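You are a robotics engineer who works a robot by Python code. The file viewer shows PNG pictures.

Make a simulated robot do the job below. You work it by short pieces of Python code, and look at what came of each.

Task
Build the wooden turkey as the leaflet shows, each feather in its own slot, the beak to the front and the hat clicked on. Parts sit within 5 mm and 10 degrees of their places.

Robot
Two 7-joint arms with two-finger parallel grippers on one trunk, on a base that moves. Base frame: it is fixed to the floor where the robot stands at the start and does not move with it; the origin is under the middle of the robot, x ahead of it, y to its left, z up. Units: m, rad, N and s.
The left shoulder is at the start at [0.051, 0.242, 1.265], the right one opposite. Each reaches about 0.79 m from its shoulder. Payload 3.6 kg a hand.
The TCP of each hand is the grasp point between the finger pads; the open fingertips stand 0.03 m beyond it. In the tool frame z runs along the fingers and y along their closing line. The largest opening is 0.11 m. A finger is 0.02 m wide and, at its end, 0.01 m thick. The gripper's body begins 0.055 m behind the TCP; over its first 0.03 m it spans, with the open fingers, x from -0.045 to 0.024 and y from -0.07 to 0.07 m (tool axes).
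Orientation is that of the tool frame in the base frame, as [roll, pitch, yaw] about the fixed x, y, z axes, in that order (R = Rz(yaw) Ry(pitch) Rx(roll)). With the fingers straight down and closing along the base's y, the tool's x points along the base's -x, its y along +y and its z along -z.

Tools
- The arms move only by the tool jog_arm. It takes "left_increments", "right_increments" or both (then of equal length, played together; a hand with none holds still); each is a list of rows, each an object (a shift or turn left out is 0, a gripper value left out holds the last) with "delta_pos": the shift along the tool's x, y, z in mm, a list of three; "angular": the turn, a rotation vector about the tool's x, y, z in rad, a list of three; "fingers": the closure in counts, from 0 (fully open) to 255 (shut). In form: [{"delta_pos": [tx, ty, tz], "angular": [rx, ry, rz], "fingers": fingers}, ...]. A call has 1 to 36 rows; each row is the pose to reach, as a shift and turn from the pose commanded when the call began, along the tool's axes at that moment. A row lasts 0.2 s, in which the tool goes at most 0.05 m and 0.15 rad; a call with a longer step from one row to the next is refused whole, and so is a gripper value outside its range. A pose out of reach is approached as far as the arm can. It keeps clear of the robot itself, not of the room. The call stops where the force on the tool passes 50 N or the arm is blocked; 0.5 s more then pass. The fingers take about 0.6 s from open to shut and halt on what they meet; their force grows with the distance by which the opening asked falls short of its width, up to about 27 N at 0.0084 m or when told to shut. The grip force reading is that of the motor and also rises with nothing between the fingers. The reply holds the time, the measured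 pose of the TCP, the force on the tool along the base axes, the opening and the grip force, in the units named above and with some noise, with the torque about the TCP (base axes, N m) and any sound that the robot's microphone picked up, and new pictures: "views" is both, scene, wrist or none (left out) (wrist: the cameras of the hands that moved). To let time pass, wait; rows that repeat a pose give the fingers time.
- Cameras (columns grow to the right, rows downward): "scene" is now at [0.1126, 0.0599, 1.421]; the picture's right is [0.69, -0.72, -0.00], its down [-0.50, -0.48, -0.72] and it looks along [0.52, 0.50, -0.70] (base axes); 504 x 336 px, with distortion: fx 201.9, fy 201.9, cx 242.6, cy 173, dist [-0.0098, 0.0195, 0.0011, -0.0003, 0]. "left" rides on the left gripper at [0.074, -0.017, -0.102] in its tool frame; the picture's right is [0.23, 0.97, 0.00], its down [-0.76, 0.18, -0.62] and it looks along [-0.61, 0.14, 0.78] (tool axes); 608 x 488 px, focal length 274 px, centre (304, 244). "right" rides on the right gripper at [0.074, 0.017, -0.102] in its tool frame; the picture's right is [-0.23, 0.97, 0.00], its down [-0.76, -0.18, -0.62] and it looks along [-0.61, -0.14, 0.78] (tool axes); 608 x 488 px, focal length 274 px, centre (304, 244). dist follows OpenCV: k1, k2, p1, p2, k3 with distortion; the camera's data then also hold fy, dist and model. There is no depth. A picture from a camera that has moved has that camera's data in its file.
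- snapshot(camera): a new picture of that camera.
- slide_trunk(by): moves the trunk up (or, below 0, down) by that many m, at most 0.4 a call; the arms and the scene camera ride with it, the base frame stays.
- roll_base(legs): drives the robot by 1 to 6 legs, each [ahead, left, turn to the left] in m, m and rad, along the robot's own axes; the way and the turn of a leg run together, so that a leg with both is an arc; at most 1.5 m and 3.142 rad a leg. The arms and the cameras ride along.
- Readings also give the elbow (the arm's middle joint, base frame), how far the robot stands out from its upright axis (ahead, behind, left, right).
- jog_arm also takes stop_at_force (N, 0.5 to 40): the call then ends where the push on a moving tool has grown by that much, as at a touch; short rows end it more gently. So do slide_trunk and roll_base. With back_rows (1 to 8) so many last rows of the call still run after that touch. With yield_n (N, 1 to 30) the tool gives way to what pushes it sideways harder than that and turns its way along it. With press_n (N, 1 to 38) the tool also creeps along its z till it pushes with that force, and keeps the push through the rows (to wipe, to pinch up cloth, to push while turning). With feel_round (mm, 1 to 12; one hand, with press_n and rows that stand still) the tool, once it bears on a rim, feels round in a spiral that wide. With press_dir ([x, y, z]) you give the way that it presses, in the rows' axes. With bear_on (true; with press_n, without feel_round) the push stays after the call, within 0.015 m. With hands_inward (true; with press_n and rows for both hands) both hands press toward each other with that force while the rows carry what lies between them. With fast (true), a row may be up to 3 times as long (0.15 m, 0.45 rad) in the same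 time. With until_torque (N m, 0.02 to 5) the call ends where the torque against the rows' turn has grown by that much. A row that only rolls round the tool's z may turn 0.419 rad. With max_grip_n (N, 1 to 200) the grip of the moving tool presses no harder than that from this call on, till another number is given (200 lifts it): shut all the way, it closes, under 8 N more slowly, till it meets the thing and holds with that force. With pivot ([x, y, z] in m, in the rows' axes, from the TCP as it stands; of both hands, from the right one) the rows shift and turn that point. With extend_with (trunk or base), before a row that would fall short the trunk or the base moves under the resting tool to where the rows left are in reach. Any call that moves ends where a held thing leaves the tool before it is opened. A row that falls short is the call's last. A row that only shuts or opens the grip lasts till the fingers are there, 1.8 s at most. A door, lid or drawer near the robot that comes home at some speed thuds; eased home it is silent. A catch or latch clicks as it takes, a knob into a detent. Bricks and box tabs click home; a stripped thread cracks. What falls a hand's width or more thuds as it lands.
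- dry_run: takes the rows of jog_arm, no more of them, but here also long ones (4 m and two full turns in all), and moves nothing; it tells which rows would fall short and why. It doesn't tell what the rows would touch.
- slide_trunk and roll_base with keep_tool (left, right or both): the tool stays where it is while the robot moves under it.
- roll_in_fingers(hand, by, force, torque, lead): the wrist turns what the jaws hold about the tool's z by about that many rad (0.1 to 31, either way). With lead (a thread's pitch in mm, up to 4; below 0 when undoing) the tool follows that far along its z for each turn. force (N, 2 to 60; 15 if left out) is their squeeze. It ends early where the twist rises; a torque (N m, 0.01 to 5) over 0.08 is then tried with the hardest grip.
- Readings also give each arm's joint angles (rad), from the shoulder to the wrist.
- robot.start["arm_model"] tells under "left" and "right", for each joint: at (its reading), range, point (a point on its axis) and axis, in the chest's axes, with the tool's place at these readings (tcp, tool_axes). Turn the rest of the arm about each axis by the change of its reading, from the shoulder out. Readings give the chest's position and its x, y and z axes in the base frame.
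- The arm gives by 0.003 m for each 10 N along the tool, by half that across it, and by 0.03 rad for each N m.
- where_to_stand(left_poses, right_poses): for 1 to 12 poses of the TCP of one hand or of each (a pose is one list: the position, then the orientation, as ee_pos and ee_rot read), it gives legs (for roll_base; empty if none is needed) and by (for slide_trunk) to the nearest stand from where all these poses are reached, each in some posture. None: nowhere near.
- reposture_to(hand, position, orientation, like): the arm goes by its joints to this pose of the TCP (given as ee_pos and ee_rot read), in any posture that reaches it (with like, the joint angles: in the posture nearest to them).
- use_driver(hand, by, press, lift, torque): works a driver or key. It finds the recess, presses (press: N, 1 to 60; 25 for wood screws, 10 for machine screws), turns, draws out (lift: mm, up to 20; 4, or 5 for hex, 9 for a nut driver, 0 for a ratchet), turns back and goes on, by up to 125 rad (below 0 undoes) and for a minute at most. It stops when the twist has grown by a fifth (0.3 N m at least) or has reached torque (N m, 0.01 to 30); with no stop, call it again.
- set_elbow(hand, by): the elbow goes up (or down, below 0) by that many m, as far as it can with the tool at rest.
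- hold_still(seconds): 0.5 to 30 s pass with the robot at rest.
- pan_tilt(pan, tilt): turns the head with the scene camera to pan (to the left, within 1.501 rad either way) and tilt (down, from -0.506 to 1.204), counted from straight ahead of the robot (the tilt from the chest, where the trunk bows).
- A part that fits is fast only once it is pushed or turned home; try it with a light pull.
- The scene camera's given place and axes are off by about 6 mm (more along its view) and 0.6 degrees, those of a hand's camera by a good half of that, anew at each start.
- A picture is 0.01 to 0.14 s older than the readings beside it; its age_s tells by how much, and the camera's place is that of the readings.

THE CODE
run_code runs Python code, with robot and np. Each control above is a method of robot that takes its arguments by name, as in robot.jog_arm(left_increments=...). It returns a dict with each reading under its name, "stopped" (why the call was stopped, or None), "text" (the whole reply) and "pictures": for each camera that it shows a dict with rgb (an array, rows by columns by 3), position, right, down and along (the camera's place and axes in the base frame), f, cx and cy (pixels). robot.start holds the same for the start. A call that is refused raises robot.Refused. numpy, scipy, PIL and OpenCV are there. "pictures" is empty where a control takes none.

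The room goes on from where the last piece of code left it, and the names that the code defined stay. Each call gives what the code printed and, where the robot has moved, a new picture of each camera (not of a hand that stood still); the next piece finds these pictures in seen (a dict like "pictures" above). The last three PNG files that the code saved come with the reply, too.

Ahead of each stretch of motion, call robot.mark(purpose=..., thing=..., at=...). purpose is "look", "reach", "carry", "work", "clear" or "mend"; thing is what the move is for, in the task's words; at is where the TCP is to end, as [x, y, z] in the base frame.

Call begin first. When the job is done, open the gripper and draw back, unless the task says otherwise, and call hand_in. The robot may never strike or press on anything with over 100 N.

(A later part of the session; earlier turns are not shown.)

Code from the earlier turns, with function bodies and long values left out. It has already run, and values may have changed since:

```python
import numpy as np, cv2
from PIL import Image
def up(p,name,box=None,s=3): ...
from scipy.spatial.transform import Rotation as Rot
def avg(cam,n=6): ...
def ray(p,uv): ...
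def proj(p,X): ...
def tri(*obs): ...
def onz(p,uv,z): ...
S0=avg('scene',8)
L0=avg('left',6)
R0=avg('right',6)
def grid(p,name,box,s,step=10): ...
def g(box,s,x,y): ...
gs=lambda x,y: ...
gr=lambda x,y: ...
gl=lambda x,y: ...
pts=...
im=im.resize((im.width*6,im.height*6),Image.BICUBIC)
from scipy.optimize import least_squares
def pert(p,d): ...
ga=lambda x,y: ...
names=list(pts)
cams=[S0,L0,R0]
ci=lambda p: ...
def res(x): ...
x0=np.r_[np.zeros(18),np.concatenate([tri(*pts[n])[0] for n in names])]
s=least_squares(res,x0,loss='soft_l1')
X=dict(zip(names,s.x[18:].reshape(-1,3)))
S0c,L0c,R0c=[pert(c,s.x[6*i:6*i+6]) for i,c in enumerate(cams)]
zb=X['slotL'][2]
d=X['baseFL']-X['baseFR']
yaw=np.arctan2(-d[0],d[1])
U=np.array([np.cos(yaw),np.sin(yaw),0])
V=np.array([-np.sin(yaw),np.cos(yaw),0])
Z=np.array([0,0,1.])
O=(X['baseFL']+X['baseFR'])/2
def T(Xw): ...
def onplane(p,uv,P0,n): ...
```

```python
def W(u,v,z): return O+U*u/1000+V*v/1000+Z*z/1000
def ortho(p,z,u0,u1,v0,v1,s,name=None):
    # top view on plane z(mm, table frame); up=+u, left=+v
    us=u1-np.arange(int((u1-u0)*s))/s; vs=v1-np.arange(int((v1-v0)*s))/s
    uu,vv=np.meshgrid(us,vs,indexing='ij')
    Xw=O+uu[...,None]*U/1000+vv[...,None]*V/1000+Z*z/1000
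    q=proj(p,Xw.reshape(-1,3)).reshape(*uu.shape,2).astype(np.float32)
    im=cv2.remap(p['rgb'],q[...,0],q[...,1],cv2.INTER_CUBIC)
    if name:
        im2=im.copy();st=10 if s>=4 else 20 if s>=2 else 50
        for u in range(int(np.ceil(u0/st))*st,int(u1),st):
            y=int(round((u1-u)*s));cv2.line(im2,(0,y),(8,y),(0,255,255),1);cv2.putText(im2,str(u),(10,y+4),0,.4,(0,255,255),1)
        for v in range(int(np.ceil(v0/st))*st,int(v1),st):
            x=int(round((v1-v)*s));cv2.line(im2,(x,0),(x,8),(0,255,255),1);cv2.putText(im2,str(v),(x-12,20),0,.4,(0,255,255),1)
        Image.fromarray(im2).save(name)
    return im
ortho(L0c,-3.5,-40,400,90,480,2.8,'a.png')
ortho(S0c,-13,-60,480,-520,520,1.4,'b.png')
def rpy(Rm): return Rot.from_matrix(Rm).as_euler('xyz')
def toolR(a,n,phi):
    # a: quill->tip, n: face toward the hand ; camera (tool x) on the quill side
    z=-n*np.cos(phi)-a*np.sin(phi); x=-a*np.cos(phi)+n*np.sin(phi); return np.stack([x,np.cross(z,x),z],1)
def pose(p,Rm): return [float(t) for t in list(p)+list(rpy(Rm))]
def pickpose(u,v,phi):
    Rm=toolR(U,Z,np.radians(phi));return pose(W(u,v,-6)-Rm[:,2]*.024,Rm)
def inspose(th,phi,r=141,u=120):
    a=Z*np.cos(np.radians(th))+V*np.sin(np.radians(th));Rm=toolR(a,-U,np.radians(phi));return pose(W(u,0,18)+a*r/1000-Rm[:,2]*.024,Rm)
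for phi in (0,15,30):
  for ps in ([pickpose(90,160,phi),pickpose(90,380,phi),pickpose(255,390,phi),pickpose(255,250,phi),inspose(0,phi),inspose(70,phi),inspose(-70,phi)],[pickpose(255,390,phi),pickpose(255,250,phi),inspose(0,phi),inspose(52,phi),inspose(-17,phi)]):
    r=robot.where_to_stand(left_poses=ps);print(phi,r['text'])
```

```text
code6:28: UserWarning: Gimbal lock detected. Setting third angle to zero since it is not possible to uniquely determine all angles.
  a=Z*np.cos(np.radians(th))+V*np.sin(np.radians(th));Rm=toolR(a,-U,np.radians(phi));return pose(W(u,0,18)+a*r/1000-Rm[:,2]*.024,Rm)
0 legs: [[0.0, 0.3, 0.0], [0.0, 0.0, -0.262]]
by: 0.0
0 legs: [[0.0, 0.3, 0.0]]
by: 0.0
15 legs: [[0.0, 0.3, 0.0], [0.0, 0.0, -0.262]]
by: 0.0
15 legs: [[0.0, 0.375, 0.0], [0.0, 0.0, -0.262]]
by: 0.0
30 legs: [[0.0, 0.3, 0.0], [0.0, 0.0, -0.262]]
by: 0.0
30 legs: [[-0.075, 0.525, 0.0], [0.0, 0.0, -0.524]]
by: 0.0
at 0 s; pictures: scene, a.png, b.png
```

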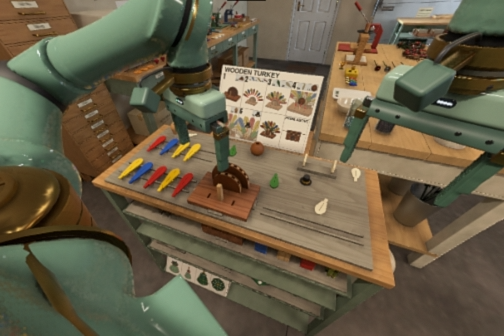

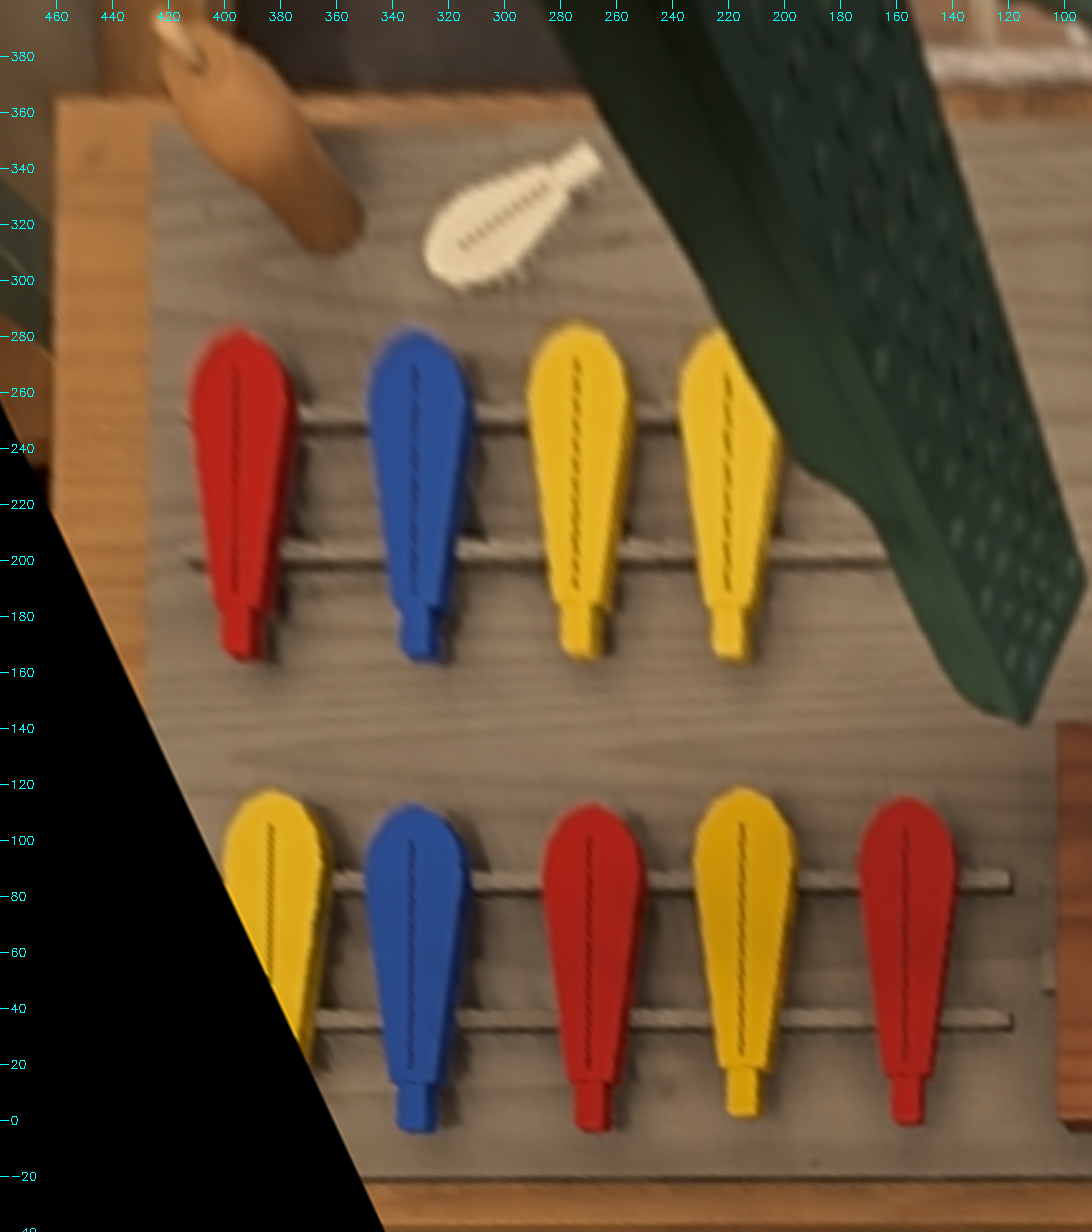

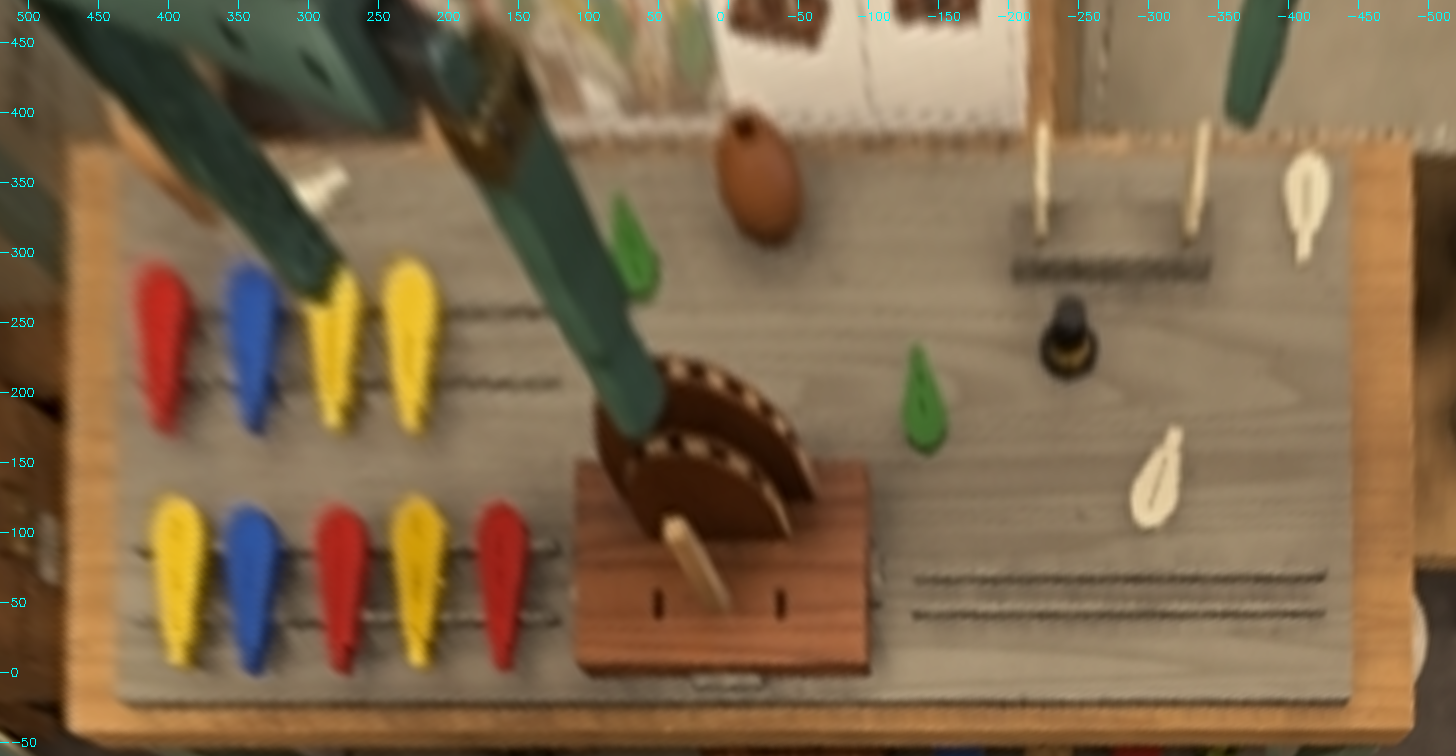

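```python
import warnings; warnings.filterwarnings('ignore')
st=robot.start
def Rof(r,h): return Rot.from_euler('xyz',r[h+'_ee_rot']).as_matrix()
def row(p0,R0_,p,Rm,f=None):
    d={'delta_pos':[float(t) for t in R0_.T@(np.array(p)-p0)*1000],'angular':[float(t) for t in Rot.from_matrix(R0_.T@Rm).as_rotvec()]}
    if f is not None: d['fingers']=int(round(f))
    return d
p0=np.array(st['left_ee_pos']);Rl=Rof(st,'left')
for x in (.6,.65,.7,.75,.8,.9):
    r=robot.dry_run(left_increments=[row(p0,Rl,[x,.242,.92],Rl)]);print(x,r['text'])
print(r.keys())
```

```text
0.6 every row is in reach
0.65 left hand would fall short: row 1 (row 1: the arm is stretched; short by 0.016 m and 0.0 rad; the last pose is in reach with the trunk moved by -0.15 m; with extend_with the robot looks for a place from which the rows are in reach)
0.7 left hand would fall short: row 1 (row 1: the arm is stretched; short by 0.068 m and 0.0 rad; the last pose is in reach with the trunk moved by -0.15 m; with extend_with the robot looks for a place from which the rows are in reach)
0.75 left hand would fall short: row 1 (row 1: the arm is stretched; short by 0.121 m and 0.0 rad; the last pose is in reach with the trunk moved by -0.3 m; with extend_with the robot looks for a place from which the rows are in reach)
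0.8 left hand would fall short: row 1 (row 1: the arm is stretched; short by 0.172 m and 0.0 rad; no clear posture reaches the last pose from here; it does with the base 0.1 m ahead and 0.0 to the left and the trunk moved by -0.3; with extend_with the robot looks for a place from which the rows are in reach)
0.9 left hand would fall short: row 1 (row 1: the arm is stretched; short by 0.274 m and 0.0 rad; no clear posture reaches the last pose from here; it does with the base 0.2 m ahead and 0.0 to the left and the trunk moved by -0.3; with extend_with the robot looks for a place from which the rows are in reach)
dict_keys(['stopped', 'text', 'left hand would fall short', 'pictures'])
at 0 s; pictures: scene
```

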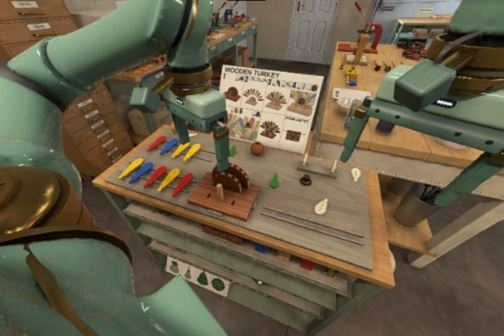

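```python
import re
def probe(x,z,y=.242):
    t=robot.dry_run(left_increments=[row(p0,Rl,[x,y,z],Rl)])['text']
    if 'every row' in t: return 0.
    m=re.search(r'in reach with the trunk moved by (-?[\d.]+) m',t)
    return float(m.group(1)) if m else None
for z in (.92,.78):
    print(z,[(round(x,2),probe(x,z)) for x in np.arange(.70,.82,.015)])
AM=st['arm_model']
def fk_chest(h,q,full=False):
    m=AM[h];Rm=np.eye(3);t=np.zeros(3);P=[];A=[]
    for i in range(7):
        ax=np.array(m['axis'][i]);ax=ax/np.linalg.norm(ax);pt=np.array(m['point'][i])
        P.append(Rm@pt+t);A.append(Rm@ax)
        Ri=cv2.Rodrigues(ax*(q[i]-m['at'][i]))[0]
        t=Rm@(pt-Ri@pt)+t;Rm=Rm@Ri
    p=Rm@np.array(m['tcp'])+t;Rt=Rm@np.array(m['tool_axes']).T
    return (p,Rt,np.array(P),np.array(A)) if full else (p,Rt)
Cp=np.array(st['chest position']);CR=np.array(st['chest axes']).T
for h in('left','right'):
    p,Rt=fk_chest(h,st[h+'_joint angles']);print(Cp+CR@p,st[h+'_ee_pos'],rpy(CR@Rt))
```

```text
0.92 [(np.float64(0.7), -0.15), (np.float64(0.72), -0.2), (np.float64(0.73), -0.25), (np.float64(0.74), -0.3), (np.float64(0.76), None), (np.float64(0.78), None), (np.float64(0.79), None), (np.float64(0.8), None)]
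0.78 [(np.float64(0.7), -0.25), (np.float64(0.72), -0.3), (np.float64(0.73), -0.35), (np.float64(0.74), -0.35), (np.float64(0.76), -0.3), (np.float64(0.78), -0.35), (np.float64(0.79), -0.35), (np.float64(0.8), None)]
[0.2937 0.3402 1.1893] [0.2957, 0.3414, 1.1874] [-3.1404  0.0004 -3.1403]
[0.4063 0.0565 1.2384] [0.4077, 0.0573, 1.2375] [3.141  0.0002 3.1416]
at 0 s; pictures: scene
```

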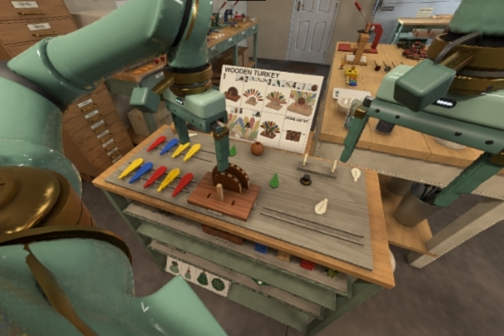

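```python
def rodB(ax,ang):
    K=np.array([[0,-ax[2],ax[1]],[ax[2],0,-ax[0]],[-ax[1],ax[0],0]])
    return np.eye(3)+np.sin(ang)[:,None,None]*K+(1-np.cos(ang))[:,None,None]*(K@K)
def fkB(h,Q):
    m=AM[h];n=len(Q);Rm=np.tile(np.eye(3),(n,1,1));t=np.zeros((n,3));P=[];A=[]
    for i in range(7):
        ax=np.array(m['axis'][i]);ax=ax/np.linalg.norm(ax);pt=np.array(m['point'][i])
        P.append(Rm@pt+t);A.append(Rm@ax)
        Ri=rodB(ax,Q[:,i]-m['at'][i])
        t=np.einsum('nij,nj->ni',Rm,pt-Ri@pt)+t;Rm=Rm@Ri
    return Rm@np.array(m['tcp'])+t,Rm@np.array(m['tool_axes']).T,np.stack(P,1),np.stack(A,1)
def ikB(h,pt,Rt,Q,it=40,marg=.08):
    rg=np.array(AM[h]['range']);Q=Q.copy()
    for k in range(it):
        p,Rm,P,A=fkB(h,Q)
        e=np.concatenate([pt-p,.3*Rot.from_matrix(Rt@Rm.transpose(0,2,1)).as_rotvec()],1)
        J=np.concatenate([np.cross(A,p[:,None]-P),.3*A],2).transpose(0,2,1)
        dq=np.einsum('nji,nj->ni',J,np.linalg.solve(J@J.transpose(0,2,1)+4e-4*np.eye(6),e[...,None])[...,0])
        dq*=np.minimum(1,.6/(np.abs(dq).max(1,keepdims=True)+1e-9))
        Q=np.clip(Q+dq,rg[:,0]+marg,rg[:,1]-marg)
    p,Rm,P,A=fkB(h,Q)
    e=np.concatenate([pt-p,.3*Rot.from_matrix(Rt@Rm.transpose(0,2,1)).as_rotvec()],1)
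    return Q,np.linalg.norm(e,axis=1),P
def chest(u,v,yr,dz):
    Rz=Rot.from_euler('z',yaw+np.radians(yr)).as_matrix();b=W(u,v,0);b[2]=0
    return b+Rz@np.array([.0304-.33*dz,0,1.2666+dz]),Rz@Rot.from_euler('y',.086-dz*1.0).as_matrix()
rng=np.random.default_rng(0)
def feas(h,poses,stand,ns=24):
    cp,cr=chest(*stand);rg=np.array(AM[h]['range'])
    pt=np.repeat(np.array([cr.T@(np.array(p[:3])-cp) for p in poses]),ns,0)
    Rt=np.repeat(np.array([cr.T@Rot.from_euler('xyz',p[3:]).as_matrix() for p in poses]),ns,0)
    Q=rng.uniform(rg[:,0],rg[:,1],(len(pt),7))
    Q,e,P=ikB(h,pt,Rt,Q)
    el=P[:,3]@cr.T+cp
    ok=(e<1e-3)&(el[:,2]>1.0)&(Q[:,3]>.35)
    return ok.reshape(-1,ns),Q.reshape(-1,ns,7),el.reshape(-1,ns,3)
import time;t0=time.time()
ps=[pickpose(88,157,30),pickpose(88,269,30),pickpose(88,384,15),pickpose(255,220,15),pickpose(255,331,15),pickpose(255,395,0),inspose(70,30),inspose(35,15),inspose(0,0),inspose(-35,15),inspose(-52,15),inspose(-70,30)]
for dz in(0,-.12):
  for yr in(0,-15,-30):
    for v in(0,80,160):
        ok,Q,el=feas('left',ps,(-345,v,yr,dz));print(dz,yr,v,ok.sum(1))
print(time.time()-t0)
```

```text
0 0 0 [ 3  3 12  0  0 14  8  8  2  1  4  0]
0 0 80 [ 4  2  2  0  0 10  4  3  1  0  0  0]
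0 0 160 [2 4 3 0 0 8 9 5 3 0 0 0]
0 -15 0 [ 5  4  7  9 12  9  8  0  5  0  2  1]
0 -15 80 [ 7  8 11 11 12  8  5  5  2  5  1  0]
0 -15 160 [ 6  9 11  8  6 14  2  6  2  0  0  0]
0 -30 0 [ 7 11 16 10 12  9 13  0  6  1  0  1]
0 -30 80 [ 8 11 13 14 10 14 14  0  1  2  5  0]
0 -30 160 [10  7  8 11  8 14  6  1  2  3  1  0]
-0.12 0 0 [ 4  4  5  5 11 12  0  0  1  0  0  0]
-0.12 0 80 [8 3 8 0 5 6 0 7 0 0 0 0]
-0.12 0 160 [9 4 8 1 5 2 3 7 0 0 0 0]
-0.12 -15 0 [13  5  9 10 16 13  0  0  0  0  0  0]
-0.12 -15 80 [ 6  7  5  2 13 14  0  0  2  0  0  0]
-0.12 -15 160 [ 6 10 11  3  4  5  0  2  0  0  0  0]
-0.12 -30 0 [13 10  7 12 14  8  0  0  0  1  1  1]
-0.12 -30 80 [ 9 10  7 10 10  8  0  0  3  3  3  0]
-0.12 -30 160 [ 9 12  6 11 10 12  0  0  1  0  0  0]
2.9582090377807617
at 0 s; pictures: none, as the robot has not moved
```

```python
def segd(P,a,b):
    d=b-a;t=np.clip(((P-a)@d)/(d@d),0,1);return np.linalg.norm(P-(a+t[...,None]*d),axis=-1)
def clearB(h,Q,cp,cr):
    p,Rm,P,A=fkB(h,Q);el=P[:,3];wr=P[:,5]
    c=[]
    for t in(0,.33,.66,1):
        x=el*(1-t)+wr*t
        c.append(segd(x,np.array([0,0,-.7]),np.array([0.02,0,.15]))-.21)
        xw=x@cr.T+cp-O; c.append(np.maximum(xw@Z-.07,-(xw@U)-.10))
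    return np.min(c,0)
def feas(h,poses,stand,ns=60):
    cp,cr=chest(*stand);rg=np.array(AM[h]['range'])
    pt=np.repeat(np.array([cr.T@(np.array(p[:3])-cp) for p in poses]),ns,0)
    Rt=np.repeat(np.array([cr.T@Rot.from_euler('xyz',p[3:]).as_matrix() for p in poses]),ns,0)
    Q=rng.uniform(rg[:,0],rg[:,1],(len(pt),7))
    Q,e,P=ikB(h,pt,Rt,Q)
    el=P[:,3]@cr.T+cp
    ok=(e<1e-3)&(clearB(h,Q,cp,cr)>0)&(Q[:,3]>.35)
    return ok.reshape(-1,ns),Q.reshape(-1,ns,7),el.reshape(-1,ns,3)
for h,yrs,vs in(('left',(0,-15,-30),(-80,0,80,160)),('right',(0,15,30),(160,240,320,400))):
 for dz in(0,-.12):
  for yr in yrs:
    for v in vs:
        ok,Q,el=feas(h,ps,(-345,v,yr,dz));print(h,dz,yr,v,ok.sum(1))
ok,Q,el=feas('left',ps,(-345,0,-20,0),100)
for i in range(len(ps)):
    q=Q[i][ok[i]];print(i);print(np.round(q[np.argsort(q[:,2])][::max(1,len(q)//6)],2))
```

```text
left 0 0 -80 [ 7 29 29  0  0  0 32 21 15 10  8  6]
left 0 0 0 [ 9 11 25  0  0 30 37 22 12 12  3  0]
left 0 0 80 [10 10 13  0  0 28 19 18 13  0  0  0]
left 0 0 160 [ 3 17 14  0  0 21 25 19  1  0  0  0]
left 0 -15 -80 [22 23 36 26 29 31 31  0 14 10  9  1]
left 0 -15 0 [13 11 29 29 25 29 24  0 13  8  3  1]
left 0 -15 80 [17 18 28 28 22 29 17 17  6 10  4  0]
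left 0 -15 160 [11 17 17 22 25 22 21 13 10  0  0  0]
left 0 -30 -80 [39 28 37 26 30 30 28  0  0  8  7  8]
left 0 -30 0 [21 22 31 29 32 28 32  0 13 11  8  5]
left 0 -30 80 [19 21 31 20 31 35 20  0  8  6 13  0]
left 0 -30 160 [17 18 20 28 25 35 22 20  7 15  1  0]
left -0.12 0 -80 [ 4  7 36 24 17 30  0  0  0  0  0  0]
left -0.12 0 0 [ 9  7 19 13 27 30  0  0  0  0  0  0]
left -0.12 0 80 [20  3 22 10 17 21  0  0  0  0  0  0]
left -0.12 0 160 [23 17 18 13  7  8 12  0  0  0  0  0]
left -0.12 -15 -80 [11 29 37 29 29 44  0  0  0  0  0  0]
left -0.12 -15 0 [21 15 29 27 28 35  0  0  0  0  0  0]
left -0.12 -15 80 [18 23 19  6 30 32  0  0  0  0  0  0]
left -0.12 -15 160 [22 24 25  5 14 21  0  0  0  0  0  0]
left -0.12 -30 -80 [32 32 33 22 30 41  0  0  0  0  0  6]
left -0.12 -30 0 [19 22 30 30 35 38  0  0  0  0 10  2]
left -0.12 -30 80 [25 28 28 41 29 27  0  0  0  8  3  0]
left -0.12 -30 160 [22 27 35 33 32 43  0  0  3  1  0  0]
right 0 0 160 [ 9  0  0  0  0  0  8  7 20 13 21 20]
right 0 0 240 [11  6  0  0  0  0  8 15 24 29 29 39]
right 0 0 320 [ 6  7 12  0  0  0 15 18 18 32 29 31]
right 0 0 400 [ 8  4 14  0  0  0 14 17 23 36 36 27]
right 0 15 160 [27 21  0  0  0  0 12  9  0  0 22 30]
right 0 15 240 [18 11 15  0  0  0  9  0  0 25 28 38]
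right 0 15 320 [12 12 17 22  0 15 14  0 28 40 38 28]
right 0 15 400 [17 12 17 25 26 17 12  0 30 34 36 36]
right 0 30 160 [13 20 13 19  0  0  3  0  0  0 29 22]
right 0 30 240 [23 32 10 23 26 22  9  0  0 28 28 24]
right 0 30 320 [20 18 15 27 25 21 10  0  0 30 27 26]
right 0 30 400 [31 15 14 19 22 25 15  0 34 26 31 33]
right -0.12 0 160 [18 13  0  0  0  0  0  0  0  0  0 32]
right -0.12 0 240 [14 17 11  0  0  0  3  0  0  0  0 36]
right -0.12 0 320 [10 15 13  7  0  0  4  0  0  0 46 27]
right -0.12 0 400 [ 5 10 20  9 13 12  0  0  0 42 27 33]
right -0.12 15 160 [15 13 15 12  0  0  6  0  0  0  0 37]
right -0.12 15 240 [16 21 18 17  6 18  3  0  0  0  0 31]
right -0.12 15 320 [18 16 13 12  8 18  0  0  0  0 19 33]
right -0.12 15 400 [14 23 17 11  6 15  0  0  0 23 31 31]
right -0.12 30 160 [25 21 14 13 20 18  2  0  0  0  0 26]
right -0.12 30 240 [28 26 14 26 12 12  0  0  0  0  0 15]
right -0.12 30 320 [29 26 22 24 25 18  0  0  0 19 14 23]
right -0.12 30 400 [24 31 23 31 24 27  0  0  0 16 20 23]
0
[[ 1.83  0.78 -2.49  1.63  2.56 -1.29  1.13]
 [ 1.63  0.91 -2.16  1.63 -1.58  1.5  -2.7 ]
 [ 1.08  0.97 -1.36  1.63  2.31 -1.96  1.61]
 [ 0.87  0.92 -1.06  1.63 -2.36  2.17 -2.92]
 [ 0.64  0.8  -0.7   1.63  2.38 -2.54  1.97]
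 [ 1.81 -0.32  2.45  1.63  0.63  1.35  2.18]]
1
[[ 1.85  1.08 -2.49  1.63  2.46 -1.45  1.03]
 [ 0.42  1.01 -0.48  1.63 -2.78  2.53  2.84]
 [ 0.9  -0.28  1.2   1.63  0.65  2.78  0.98]
 [ 0.95 -0.3   1.27  1.63 -0.25 -2.61  0.12]
 [ 1.64 -0.19  2.18  1.63  0.7   1.49  1.82]
 [ 1.81 -0.04  2.43  1.63  0.52  1.23  2.06]]
2
[[ 2.02  1.54 -2.49  1.74  2.05 -1.48  0.93]
 [ 0.45  1.55 -0.89  1.74  2.04 -1.53  0.95]
 [-0.84  2.32 -0.34  1.74  2.78 -0.65  0.16]
 [-0.18  1.06  0.2   1.74 -2.78  2.27  2.74]
 [-0.07  0.82  0.34  1.74  2.14 -2.78  1.49]
 [ 0.75 -0.03  1.2   1.74  1.    2.78  0.81]
 [ 0.99 -0.09  1.44  1.74 -0.34 -2.28 -0.42]]
3
[[ 1.74  0.7  -2.47  1.03  2.67 -1.37  0.77]
 [ 1.12  0.81 -1.13  1.03  2.04 -2.01  1.17]
 [ 0.93  0.71 -0.69  1.03  1.88 -2.28  1.27]
 [ 0.9   0.09  0.6   1.03  1.53  2.72  1.74]
 [ 1.09 -0.08  1.07  1.03 -0.11 -2.34  0.41]
 [ 1.22 -0.13  1.34  1.03 -0.52 -2.12  0.2 ]
 [ 1.7   0.01  2.35  1.03 -1.82 -1.4  -0.04]]
4
[[ 1.7   0.87 -2.45  0.91 -1.31  1.44  2.88]
 [ 1.08  0.96 -1.11  0.91  2.04 -1.97  0.9 ]
 [ 0.81  0.48  0.27  0.91  2.13  2.67  1.85]
 [ 0.94  0.26  0.77  0.91  1.59  2.53  1.68]
 [ 1.16  0.13  1.28  0.91 -0.37 -2.17  0.11]
 [ 1.3   0.11  1.55  0.91 -0.78 -1.96 -0.05]
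 [ 1.69  0.29  2.43  0.91 -2.   -1.38 -0.14]]
5
[[ 1.85  1.15 -2.49  1.19  2.28 -1.09  0.51]
 [ 0.63  1.12 -0.55  1.19  1.74 -1.76  0.77]
 [ 0.52  0.68  0.25  1.19  2.78  2.3   2.21]
 [ 0.62  0.47  0.55  1.19  0.99 -2.42  0.59]
 [ 0.83  0.26  0.92  1.19  0.39 -2.31  0.2 ]
 [ 1.38  0.12  1.74  1.19 -0.88 -1.61 -0.53]
 [ 1.65  0.23  2.14  1.19 -1.46 -1.22 -0.67]]
6
[[ 1.35  1.18 -2.49  2.28  1.62  1.62 -0.13]
 [ 1.35  1.18 -2.49  2.28  1.62  1.62 -0.13]
 [ 0.27  1.3  -1.26  2.28 -0.77 -1.21 -2.65]
 [-0.56  0.71 -0.11  2.28 -0.78 -0.43  2.78]
 [-0.56  0.31  0.11  2.28 -2.78  0.27 -2.06]
 [-0.49 -0.03  0.29  2.28 -2.26  0.59 -2.92]]
7
[]
8
[[ 0.88  0.53 -1.63  2.22  1.08  2.78 -2.85]
 [ 0.88  0.53 -1.63  2.22  0.39 -2.78  2.74]
 [ 0.78  0.53 -1.54  2.22  1.18  2.6  -2.75]
 [ 0.61  0.52 -1.36  2.22 -0.13 -2.34  2.22]
 [ 0.34  0.43 -1.09  2.22 -0.49 -1.96  1.86]
 [ 0.18  0.33 -0.93  2.22 -0.68 -1.72  1.67]]
9
[[ 1.79 -0.16 -2.34  1.91  2.78  2.72 -2.22]
 [ 0.73  0.16 -1.33  1.91  0.44 -2.78  1.95]
 [ 0.73  0.16 -1.33  1.91  0.44 -2.78  1.95]
 [ 0.73  0.16 -1.33  1.91  0.44 -2.78  1.95]
 [ 0.67  0.15 -1.28  1.91  0.27 -2.66  1.79]
 [ 0.6   0.12 -1.21  1.91  0.09 -2.51  1.62]
 [ 0.48  0.07 -1.09  1.91 -0.2  -2.28  1.37]
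 [ 0.43  0.04 -1.05  1.91 -0.3  -2.19  1.28]
 [ 0.33 -0.03 -0.95  1.91  1.31  2.02  2.92]
 [ 0.31 -0.04 -0.93  1.91 -0.53 -1.98  1.1 ]]
10
[[ 1.71 -0.31 -2.42  1.66  1.96 -2.63  2.89]
 [ 0.76  0.05 -1.41  1.66  1.14  2.78  2.5 ]
 [ 0.76  0.05 -1.41  1.66  1.14  2.78  2.5 ]
 [ 0.76  0.05 -1.41  1.66  0.44 -2.78  1.8 ]
 [ 0.65  0.02 -1.29  1.66  0.1  -2.54  1.51]
 [ 0.52 -0.02 -1.16  1.66 -0.23 -2.3   1.25]
 [ 0.41 -0.08 -1.04  1.66 -0.47 -2.11  1.07]]
11
[[ 0.69 -0.24 -1.23  1.14  1.02  2.78  2.3 ]
 [ 0.69 -0.24 -1.23  1.14  1.02  2.78  2.3 ]
 [ 0.69 -0.24 -1.23  1.14  1.02  2.78  2.3 ]
 [ 0.63 -0.26 -1.14  1.14  0.07 -2.63  1.43]
 [ 0.61 -0.27 -1.12  1.14  0.02 -2.6   1.39]
 [ 0.6  -0.28 -1.1   1.14 -0.05 -2.55  1.35]]
at 0 s; pictures: none, as the robot has not moved
```

```python
from scipy.spatial.transform import Slerp
def PR(ps): return np.array(ps[:3]),Rot.from_euler('xyz',ps[3:]).as_matrix()
def virt(stand,p,Rm):
    Rz=Rot.from_euler('z',yaw+np.radians(stand[2])).as_matrix();b=W(stand[0],stand[1],0);b[2]=0
    return Rz.T@(p-b),Rz.T@Rm
def cyc(pk,th,phi,r=137):
    p1,R1=PR(pickpose(*pk,phi));p2,R2=PR(inspose(th,phi,r));a=Z*np.cos(np.radians(th))+V*np.sin(np.radians(th))
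    Rm=Slerp([0,1],Rot.from_matrix([R1,R2]))(.5).as_matrix()
    mid=(p1+p2)/2;mid[2]=1.09
    return [(p1+Z*.06,R1),(p1,R1),(p1+Z*.06,R1),(mid,Rm),(p2+a*.035,R2),(p2,R2),(p2-R2[:,2]*.04,R2)]
def dry(h,path,stand=None,r=None):
    r=r or st;p0=np.array(r[h+'_ee_pos']);R0_=Rof(r,h)
    rows=[row(p0,R0_,*(virt(stand,p,Rm) if stand else (p,Rm))) for p,Rm in path]
    return robot.dry_run(**{h+'_increments':rows})['text']
def short(t):
    if 'every row' in t: return 'ok'
    return t.split('short: ')[1][:150]
t0=time.time()
jobs=[((88,157),-70,30),((88,215),-52.5,20),((88,333),-35,20),((88,384),-17.5,20),((88,269),70,30),((255,220),52.5,20),((255,331),35,20),((255,274),17.5,20),((255,395),0,20)]
for stand in[(-345,-40,-20),(-380,0,-30)]:
    print(stand)
    for j in jobs: print(' ',j,short(dry('left',cyc(*j),stand)))
print(time.time()-t0)
```

```text
(-345, -40, -20)
  ((88, 157), -70, 30) row 4, 5, 6, 7 (row 4: the arm would meet the other arm; short by 0.058 m and 0.297 rad; the last pose is in reach with the trunk moved by 0.05 m; wit
  ((88, 215), -52.5, 20) row 5, 6, 7 (row 5: the arm would meet the other arm; short by 0.067 m and 0.279 rad; another posture of the arm reaches the last pose; with extend_wi
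  ((88, 333), -35, 20) row 5, 6, 7 (row 5: the arm would meet the other arm; short by 0.024 m and 0.087 rad; another posture of the arm reaches the last pose; with extend_wi
  ((88, 384), -17.5, 20) row 4, 5, 6, 7 (row 4: joint 4 at its end (1 is at the shoulder); short by 0.021 m and 0.07 rad; the last pose is in reach with the trunk moved by 0.0
  ((88, 269), 70, 30) row 5, 6, 7 (row 5: joint 3 at its end (1 is at the shoulder); short by 0.034 m and 0.279 rad; another posture of the arm reaches the last pose; with 
  ((255, 220), 52.5, 20) row 5, 6, 7 (row 5: joint 4 at its end (1 is at the shoulder); short by 0.057 m and 0.471 rad; the last pose is in reach with the trunk moved by 0.05 
  ((255, 331), 35, 20) row 5, 6, 7 (row 5: joint 4 at its end (1 is at the shoulder); short by 0.082 m and 0.506 rad; the last pose is in reach with the trunk moved by 0.05 
  ((255, 274), 17.5, 20) row 5, 6, 7 (row 5: joint 4 at its end (1 is at the shoulder); short by 0.085 m and 0.506 rad; the last pose is in reach with the trunk moved by 0.1 m
  ((255, 395), 0, 20) row 2, 5, 6, 7 (row 2: the arm is stretched; short by 0.024 m and 0.0 rad; the last pose is in reach with the trunk moved by 0.05 m; with extend_with 
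(-380, 0, -30)
  ((88, 157), -70, 30) row 4, 5, 6, 7 (row 4: the arm would meet the other arm; short by 0.025 m and 0.122 rad; another posture of the arm reaches the last pose; with extend
  ((88, 215), -52.5, 20) row 5, 6, 7 (row 5: the arm would meet the other arm; short by 0.085 m and 0.367 rad; another posture of the arm reaches the last pose; with extend_wi
  ((88, 333), -35, 20) row 5, 6, 7 (row 5: the arm would meet the other arm; short by 0.011 m and 0.035 rad; another posture of the arm reaches the last pose; with extend_wi
  ((88, 384), -17.5, 20) row 4, 5, 6, 7 (row 4: joint 4 at its end (1 is at the shoulder); short by 0.019 m and 0.07 rad; another posture of the arm reaches the last pose; wit
  ((88, 269), 70, 30) row 5, 6, 7 (row 5: joint 3 at its end (1 is at the shoulder); short by 0.032 m and 0.262 rad; another posture of the arm reaches the last pose; with 
  ((255, 220), 52.5, 20) row 5, 6, 7 (row 5: joint 4 at its end (1 is at the shoulder); short by 0.058 m and 0.489 rad; the last pose is in reach with the trunk moved by 0.05 
  ((255, 331), 35, 20) row 5, 6, 7 (row 5: joint 4 at its end (1 is at the shoulder); short by 0.083 m and 0.524 rad; the last pose is in reach with the trunk moved by 0.05 
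  ((255, 274), 17.5, 20) row 5, 6, 7 (row 5: joint 4 at its end (1 is at the shoulder); short by 0.083 m and 0.506 rad; the last pose is in reach with the trunk moved by 0.05 
  ((255, 395), 0, 20) row 2, 5, 6, 7 (row 2: the arm is stretched; short by 0.011 m and 0.0 rad; the last pose is in reach with the trunk moved by 0.05 m; with extend_with 
3.944533109664917
at 0 s; pictures: scene
```

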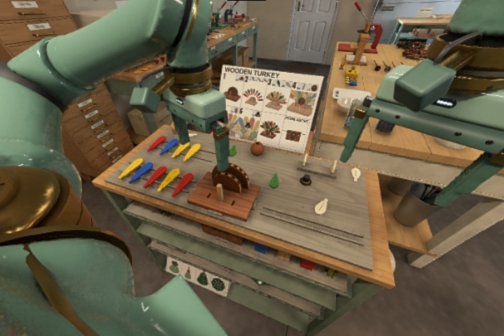

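```python
RD=toolR(U,Z,0)
def dry2(h,path,park,stand=None,r=None):
    r=r or st;o='right' if h=='left' else 'left';kw={}
    cur=(np.array(r[h+'_ee_pos']),Rof(r,h))
    pp=[virt(stand,*x) if stand else x for x in path]
    kw[h+'_increments']=[row(*cur,*x) for x in [cur]+pp]
    kw[o+'_increments']=[row(np.array(r[o+'_ee_pos']),Rof(r,o),*park)]*(len(pp)+1)
    return robot.dry_run(**kw)['text']
Rst=Rof(st,'left')
parkR=(np.array([.35,-.3,1.15]),Rst);parkL=(np.array([.33,.40,1.15]),Rst)
jl=[((88,333),-35,0),((88,384),-17.5,0),((88,333),-35,15),((88,384),-17.5,15),((88,269),70,30),((255,220),52.5,0),((255,331),35,0),((255,274),17.5,0),((255,395),0,0),((255,331),35,10),((255,395),0,10)]
jr=[((88,157),-70,30),((88,215),-52.5,10),((88,333),-35,0)]
for stand in[(-345,100,0),(-345,150,0),(-370,150,-8)]:
    print(stand)
    for j in jl: print(' L',j,short(dry2('left',cyc(*j),parkR,stand)))
    for j in jr: print(' R',j,short(dry2('right',cyc(*j),parkL,stand)))
```

```text
(-345, 100, 0)
 L ((88, 333), -35, 0) row 8 (row 8: the arm would meet the robot's body; short by 0.009 m and 0.0 rad; another posture of the arm reaches the last pose; with extend_with th
 L ((88, 384), -17.5, 0) ok
 L ((88, 333), -35, 15) row 6, 7, 8 (row 6: joint 2 at its end (1 is at the shoulder); short by 0.037 m and 0.14 rad; no clear posture reaches the last pose from here; it doe
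 L ((88, 384), -17.5, 15) ok
 L ((88, 269), 70, 30) ok
 L ((255, 220), 52.5, 0) ok
 L ((255, 331), 35, 0) ok
 L ((255, 274), 17.5, 0) ok
 L ((255, 395), 0, 0) ok
 L ((255, 331), 35, 10) row 3, 8 (row 3: the arm is stretched; short by 0.007 m and 0.0 rad; the last pose is in reach with the trunk moved by 0.05 m; with extend_with the ro
 L ((255, 395), 0, 10) row 3 (row 3: the arm is stretched; short by 0.017 m and 0.0 rad; another posture of the arm reaches the last pose; with extend_with the robot looks f
 R ((88, 157), -70, 30) row 3 (row 3: joint 7 at its end (1 is at the shoulder); short by 0.011 m and 0.017 rad; another posture of the arm reaches the last pose; with extend
 R ((88, 215), -52.5, 10) row 6, 7, 8 (row 6: joint 5 at its end (1 is at the shoulder); short by 0.169 m and 0.75 rad; another posture of the arm reaches the last pose; with e
 R ((88, 333), -35, 0) row 2, 3, 4, 5, 6, 7, 8 (row 2: joint 2 at its end (1 is at the shoulder); short by 0.096 m and 0.0 rad; another posture of the arm reaches the last p
(-345, 150, 0)
 L ((88, 333), -35, 0) row 6, 7, 8 (row 6: joint 2 at its end (1 is at the shoulder); short by 0.063 m and 0.227 rad; no clear posture reaches the last pose from here; it do
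 L ((88, 384), -17.5, 0) row 6, 8 (row 6: joint 2 at its end (1 is at the shoulder); short by 0.006 m and 0.017 rad; the last pose is in reach with the trunk moved by -0.05 m;
 L ((88, 333), -35, 15) row 6, 7, 8 (row 6: joint 2 at its end (1 is at the shoulder); short by 0.094 m and 0.332 rad; no clear posture reaches the last pose from here; it do
 L ((88, 384), -17.5, 15) row 6, 7, 8 (row 6: joint 2 at its end (1 is at the shoulder); short by 0.023 m and 0.087 rad; no clear posture reaches the last pose from here; it do
 L ((88, 269), 70, 30) ok
 L ((255, 220), 52.5, 0) ok
 L ((255, 331), 35, 0) ok
 L ((255, 274), 17.5, 0) ok
 L ((255, 395), 0, 0) ok
 L ((255, 331), 35, 10) row 3, 8 (row 3: the arm is stretched; short by 0.021 m and 0.0 rad; the last pose is in reach with the trunk moved by 0.05 m; with extend_with the ro
 L ((255, 395), 0, 10) row 3 (row 3: the arm is stretched; short by 0.006 m and 0.0 rad; another posture of the arm reaches the last pose; with extend_with the robot looks f
 R ((88, 157), -70, 30) ok
 R ((88, 215), -52.5, 10) row 6, 7, 8 (row 6: joint 5 at its end (1 is at the shoulder); short by 0.171 m and 0.75 rad; another posture of the arm reaches the last pose; with e
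 R ((88, 333), -35, 0) row 2, 3, 4, 6, 7, 8 (row 2: joint 2 at its end (1 is at the shoulder); short by 0.018 m and 0.0 rad; another posture of the arm reaches the last pose
(-370, 150, -8)
 L ((88, 333), -35, 0) row 6, 8 (row 6: joint 2 at its end (1 is at the shoulder); short by 0.015 m and 0.052 rad; the last pose is in reach with the trunk moved by -0.05 m;
 L ((88, 384), -17.5, 0) ok
 L ((88, 333), -35, 15) row 6, 7, 8 (row 6: the arm would meet the other arm; short by 0.053 m and 0.192 rad; no clear posture reaches the last pose from here; it does with t
 L ((88, 384), -17.5, 15) ok
 L ((88, 269), 70, 30) ok
 L ((255, 220), 52.5, 0) ok
 L ((255, 331), 35, 0) ok
 L ((255, 274), 17.5, 0) ok
 L ((255, 395), 0, 0) ok
 L ((255, 331), 35, 10) ok
 L ((255, 395), 0, 10) ok
 R ((88, 157), -70, 30) row 2, 3, 4 (row 2: joint 7 at its end (1 is at the shoulder); short by 0.043 m and 0.105 rad; another posture of the arm reaches the last pose; with 
 R ((88, 215), -52.5, 10) row 6, 7, 8 (row 6: joint 5 at its end (1 is at the shoulder); short by 0.155 m and 0.681 rad; another posture of the arm reaches the last pose; with 
 R ((88, 333), -35, 0) row 2, 3, 4, 5, 6, 7, 8 (row 2: joint 2 at its end (1 is at the shoulder); short by 0.109 m and 0.052 rad; another posture of the arm reaches the last
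at 0 s; pictures: scene
```

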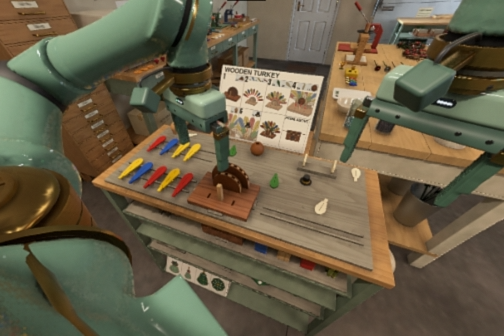

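```python
parkR=(np.array([.30,-.42,1.15]),Rst)
jl=[((88,157),-70,30),((88,157),-70,22),((88,215),-52.5,0),((88,215),-52.5,15),((88,333),-35,0),((88,333),-35,15),((88,384),-17.5,0),((88,384),-17.5,15),((88,269),70,30)]
for stand in[(-400,-80,0),(-370,-130,0),(-400,-140,0),(-400,-80,-10),(-410,-130,-10)]:
    print(stand)
    for j in jl: print(' L',j,short(dry2('left',cyc(*j),parkR,stand))[:110])
```

```text
(-400, -80, 0)
 L ((88, 157), -70, 30) row 6 (row 6: joint 2 at its end (1 is at the shoulder); short by 0.004 m and 0.017 rad; another posture of th
 L ((88, 157), -70, 22) row 1, 2, 3, 4, 5, 6, 7, 8 (row 1: joint 3, 7 at its end (1 is at the shoulder); short by 0.063 m and 0.0 rad;
 L ((88, 215), -52.5, 0) row 1, 2, 3, 4, 5, 6, 7, 8 (row 1: joint 3, 7 at its end (1 is at the shoulder); short by 0.063 m and 0.0 rad;
 L ((88, 215), -52.5, 15) row 1, 2, 3, 4, 5, 6, 7, 8 (row 1: joint 3, 7 at its end (1 is at the shoulder); short by 0.063 m and 0.0 rad;
 L ((88, 333), -35, 0) row 1, 2, 3, 4, 5, 6, 7, 8 (row 1: joint 3, 7 at its end (1 is at the shoulder); short by 0.063 m and 0.0 rad;
 L ((88, 333), -35, 15) row 1, 2, 3, 4, 5, 6, 7, 8 (row 1: joint 3, 7 at its end (1 is at the shoulder); short by 0.063 m and 0.0 rad;
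 L ((88, 384), -17.5, 0) row 1, 2, 3, 4, 5, 6, 7, 8 (row 1: joint 3, 7 at its end (1 is at the shoulder); short by 0.063 m and 0.0 rad;
 L ((88, 384), -17.5, 15) row 1, 2, 3, 4, 5, 6, 7, 8 (row 1: joint 3, 7 at its end (1 is at the shoulder); short by 0.063 m and 0.0 rad;
 L ((88, 269), 70, 30) row 1, 2, 3, 4, 5, 6, 7, 8 (row 1: joint 3, 7 at its end (1 is at the shoulder); short by 0.063 m and 0.0 rad;
(-370, -130, 0)
 L ((88, 157), -70, 30) row 1, 2, 3, 4, 5, 6, 7, 8 (row 1: joint 3, 7 at its end (1 is at the shoulder); short by 0.063 m and 0.0 rad;
 L ((88, 157), -70, 22) row 1, 2, 3, 4, 5, 6, 7, 8 (row 1: joint 3, 7 at its end (1 is at the shoulder); short by 0.063 m and 0.0 rad;
 L ((88, 215), -52.5, 0) row 1, 2, 3, 4, 5, 6, 7, 8 (row 1: joint 3, 7 at its end (1 is at the shoulder); short by 0.063 m and 0.0 rad;
 L ((88, 215), -52.5, 15) row 1, 2, 3, 4, 5, 6, 7, 8 (row 1: joint 3, 7 at its end (1 is at the shoulder); short by 0.063 m and 0.0 rad;
 L ((88, 333), -35, 0) row 1, 2, 3, 4, 5, 6, 7, 8 (row 1: joint 3, 7 at its end (1 is at the shoulder); short by 0.063 m and 0.0 rad;
 L ((88, 333), -35, 15) row 1, 2, 3, 4, 5, 6, 7, 8 (row 1: joint 3, 7 at its end (1 is at the shoulder); short by 0.063 m and 0.0 rad;
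 L ((88, 384), -17.5, 0) row 1, 2, 3, 4, 5, 6, 7, 8 (row 1: joint 3, 7 at its end (1 is at the shoulder); short by 0.063 m and 0.0 rad;
 L ((88, 384), -17.5, 15) row 1, 2, 3, 4, 5, 6, 7, 8 (row 1: joint 3, 7 at its end (1 is at the shoulder); short by 0.063 m and 0.0 rad;
 L ((88, 269), 70, 30) row 1, 2, 3, 4, 5, 6, 7, 8 (row 1: joint 3, 7 at its end (1 is at the shoulder); short by 0.063 m and 0.0 rad;
(-400, -140, 0)
 L ((88, 157), -70, 30) row 1, 2, 3, 4, 5, 6, 7, 8 (row 1: joint 3, 7 at its end (1 is at the shoulder); short by 0.063 m and 0.0 rad;
 L ((88, 157), -70, 22) row 1, 2, 3, 4, 5, 6, 7, 8 (row 1: joint 3, 7 at its end (1 is at the shoulder); short by 0.063 m and 0.0 rad;
 L ((88, 215), -52.5, 0) row 1, 2, 3, 4, 5, 6, 7, 8 (row 1: joint 3, 7 at its end (1 is at the shoulder); short by 0.063 m and 0.0 rad;
 L ((88, 215), -52.5, 15) row 1, 2, 3, 4, 5, 6, 7, 8 (row 1: joint 3, 7 at its end (1 is at the shoulder); short by 0.063 m and 0.0 rad;
 L ((88, 333), -35, 0) row 1, 2, 3, 4, 5, 6, 7, 8 (row 1: joint 3, 7 at its end (1 is at the shoulder); short by 0.063 m and 0.0 rad;
 L ((88, 333), -35, 15) row 1, 2, 3, 4, 5, 6, 7, 8 (row 1: joint 3, 7 at its end (1 is at the shoulder); short by 0.063 m and 0.0 rad;
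 L ((88, 384), -17.5, 0) row 1, 2, 3, 4, 5, 6, 7, 8 (row 1: joint 3, 7 at its end (1 is at the shoulder); short by 0.063 m and 0.0 rad;
 L ((88, 384), -17.5, 15) row 1, 2, 3, 4, 5, 6, 7, 8 (row 1: joint 3, 7 at its end (1 is at the shoulder); short by 0.063 m and 0.0 rad;
 L ((88, 269), 70, 30) row 1, 2, 3, 4, 5, 6, 7, 8 (row 1: joint 3, 7 at its end (1 is at the shoulder); short by 0.063 m and 0.0 rad;
(-400, -80, -10)
 L ((88, 157), -70, 30) row 1, 2, 3, 4, 5, 6, 7, 8 (row 1: joint 3, 7 at its end (1 is at the shoulder); short by 0.063 m and 0.0 rad;
 L ((88, 157), -70, 22) row 1, 2, 3, 4, 5, 6, 7, 8 (row 1: joint 3, 7 at its end (1 is at the shoulder); short by 0.063 m and 0.0 rad;
 L ((88, 215), -52.5, 0) row 1, 2, 3, 4, 5, 6, 7, 8 (row 1: joint 3, 7 at its end (1 is at the shoulder); short by 0.063 m and 0.0 rad;
 L ((88, 215), -52.5, 15) row 1, 2, 3, 4, 5, 6, 7, 8 (row 1: joint 3, 7 at its end (1 is at the shoulder); short by 0.063 m and 0.0 rad;
 L ((88, 333), -35, 0) row 1, 2, 3, 4, 5, 6, 7, 8 (row 1: joint 3, 7 at its end (1 is at the shoulder); short by 0.063 m and 0.0 rad;
 L ((88, 333), -35, 15) row 1, 2, 3, 4, 5, 6, 7, 8 (row 1: joint 3, 7 at its end (1 is at the shoulder); short by 0.063 m and 0.0 rad;
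 L ((88, 384), -17.5, 0) row 1, 2, 3, 4, 5, 6, 7, 8 (row 1: joint 3, 7 at its end (1 is at the shoulder); short by 0.063 m and 0.0 rad;
 L ((88, 384), -17.5, 15) row 1, 2, 3, 4, 5, 6, 7, 8 (row 1: joint 3, 7 at its end (1 is at the shoulder); short by 0.063 m and 0.0 rad;
 L ((88, 269), 70, 30) row 6 (row 6: the arm can't take that pose from this posture; short by 0.053 m and 0.454 rad; another posture 
(-410, -130, -10)
 L ((88, 157), -70, 30) row 1, 2, 3, 4, 5, 6, 7, 8 (row 1: joint 3, 7 at its end (1 is at the shoulder); short by 0.063 m and 0.0 rad;
 L ((88, 157), -70, 22) row 1, 2, 3, 4, 5, 6, 7, 8 (row 1: joint 3, 7 at its end (1 is at the shoulder); short by 0.063 m and 0.0 rad;
 L ((88, 215), -52.5, 0) row 1, 2, 3, 4, 5, 6, 7, 8 (row 1: joint 3, 7 at its end (1 is at the shoulder); short by 0.063 m and 0.0 rad;
 L ((88, 215), -52.5, 15) row 1, 2, 3, 4, 5, 6, 7, 8 (row 1: joint 3, 7 at its end (1 is at the shoulder); short by 0.063 m and 0.0 rad;
 L ((88, 333), -35, 0) row 1, 2, 3, 4, 5, 6, 7, 8 (row 1: joint 3, 7 at its end (1 is at the shoulder); short by 0.063 m and 0.0 rad;
 L ((88, 333), -35, 15) row 1, 2, 3, 4, 5, 6, 7, 8 (row 1: joint 3, 7 at its end (1 is at the shoulder); short by 0.063 m and 0.0 rad;
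 L ((88, 384), -17.5, 0) row 1, 2, 3, 4, 5, 6, 7, 8 (row 1: joint 3, 7 at its end (1 is at the shoulder); short by 0.063 m and 0.0 rad;
 L ((88, 384), -17.5, 15) row 1, 2, 3, 4, 5, 6, 7, 8 (row 1: joint 3, 7 at its end (1 is at the shoulder); short by 0.063 m and 0.0 rad;
 L ((88, 269), 70, 30) row 6, 7, 8 (row 6: joint 5 at its end (1 is at the shoulder); short by 0.046 m and 0.384 rad; another posture
at 0 s; pictures: scene
```

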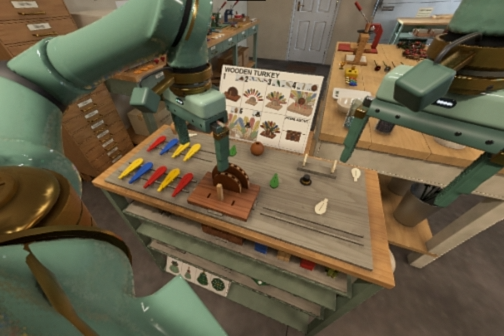

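```python
def Rz(a): return Rot.from_euler('z',np.radians(a)).as_matrix()
pr0=np.array(st['right_ee_pos']);Rr0=Rof(st,'right')
for a in(-60,-30,30,60):
    print(a,robot.dry_run(right_increments=[row(pr0,Rr0,[.3,-.42,1.15],Rz(a)@Rr0)])['text'][:200])
def short(t,h='left'):
    if 'every row' in t: return 'ok'
    m=re.search(h+r' hand would fall short: (.*)',t)
    o='' if t.count('would fall short')==(1 if m else 0) else ' [other too]'
    return (m.group(1)[:120] if m else 'ok')+o
parkR=(np.array([.30,-.42,1.15]),Rz(-45)@Rr0)
for stand in[(-400,-80,0),(-370,-130,0),(-400,-140,0),(-400,-80,-10)]:
    print(stand)
    for j in jl: print(' L',j,short(dry2('left',cyc(*j),parkR,stand)))
```

```text
-60 every row is in reach
-30 every row is in reach
30 right hand would fall short: row 1 (row 1: joint 3, 7 at its end (1 is at the shoulder); short by 0.149 m and 0.157 rad; another posture of the arm reaches the last pose; with extend_with the robot lo
60 right hand would fall short: row 1 (row 1: joint 7 at its end (1 is at the shoulder); short by 0.229 m and 0.489 rad; another posture of the arm reaches the last pose; with extend_with the robot looks
(-400, -80, 0)
 L ((88, 157), -70, 30) row 6 (row 6: joint 2 at its end (1 is at the shoulder); short by 0.004 m and 0.017 rad; another posture of the arm reac
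 L ((88, 157), -70, 22) ok
 L ((88, 215), -52.5, 0) ok
 L ((88, 215), -52.5, 15) ok
 L ((88, 333), -35, 0) ok
 L ((88, 333), -35, 15) ok
 L ((88, 384), -17.5, 0) ok
 L ((88, 384), -17.5, 15) ok
 L ((88, 269), 70, 30) ok
(-370, -130, 0)
 L ((88, 157), -70, 30) ok
 L ((88, 157), -70, 22) ok
 L ((88, 215), -52.5, 0) ok
 L ((88, 215), -52.5, 15) ok
 L ((88, 333), -35, 0) ok
 L ((88, 333), -35, 15) ok
 L ((88, 384), -17.5, 0) ok
 L ((88, 384), -17.5, 15) ok
 L ((88, 269), 70, 30) ok
(-400, -140, 0)
 L ((88, 157), -70, 30) ok
 L ((88, 157), -70, 22) ok
 L ((88, 215), -52.5, 0) ok
 L ((88, 215), -52.5, 15) ok
 L ((88, 333), -35, 0) ok
 L ((88, 333), -35, 15) ok
 L ((88, 384), -17.5, 0) ok
 L ((88, 384), -17.5, 15) ok
 L ((88, 269), 70, 30) ok
(-400, -80, -10)
 L ((88, 157), -70, 30) ok
 L ((88, 157), -70, 22) ok
 L ((88, 215), -52.5, 0) ok
 L ((88, 215), -52.5, 15) ok
 L ((88, 333), -35, 0) ok
 L ((88, 333), -35, 15) ok
 L ((88, 384), -17.5, 0) ok
 L ((88, 384), -17.5, 15) ok
 L ((88, 269), 70, 30) row 6 (row 6: the arm can't take that pose from this posture; short by 0.053 m and 0.454 rad; another posture of the arm
at 0 s; pictures: scene
```

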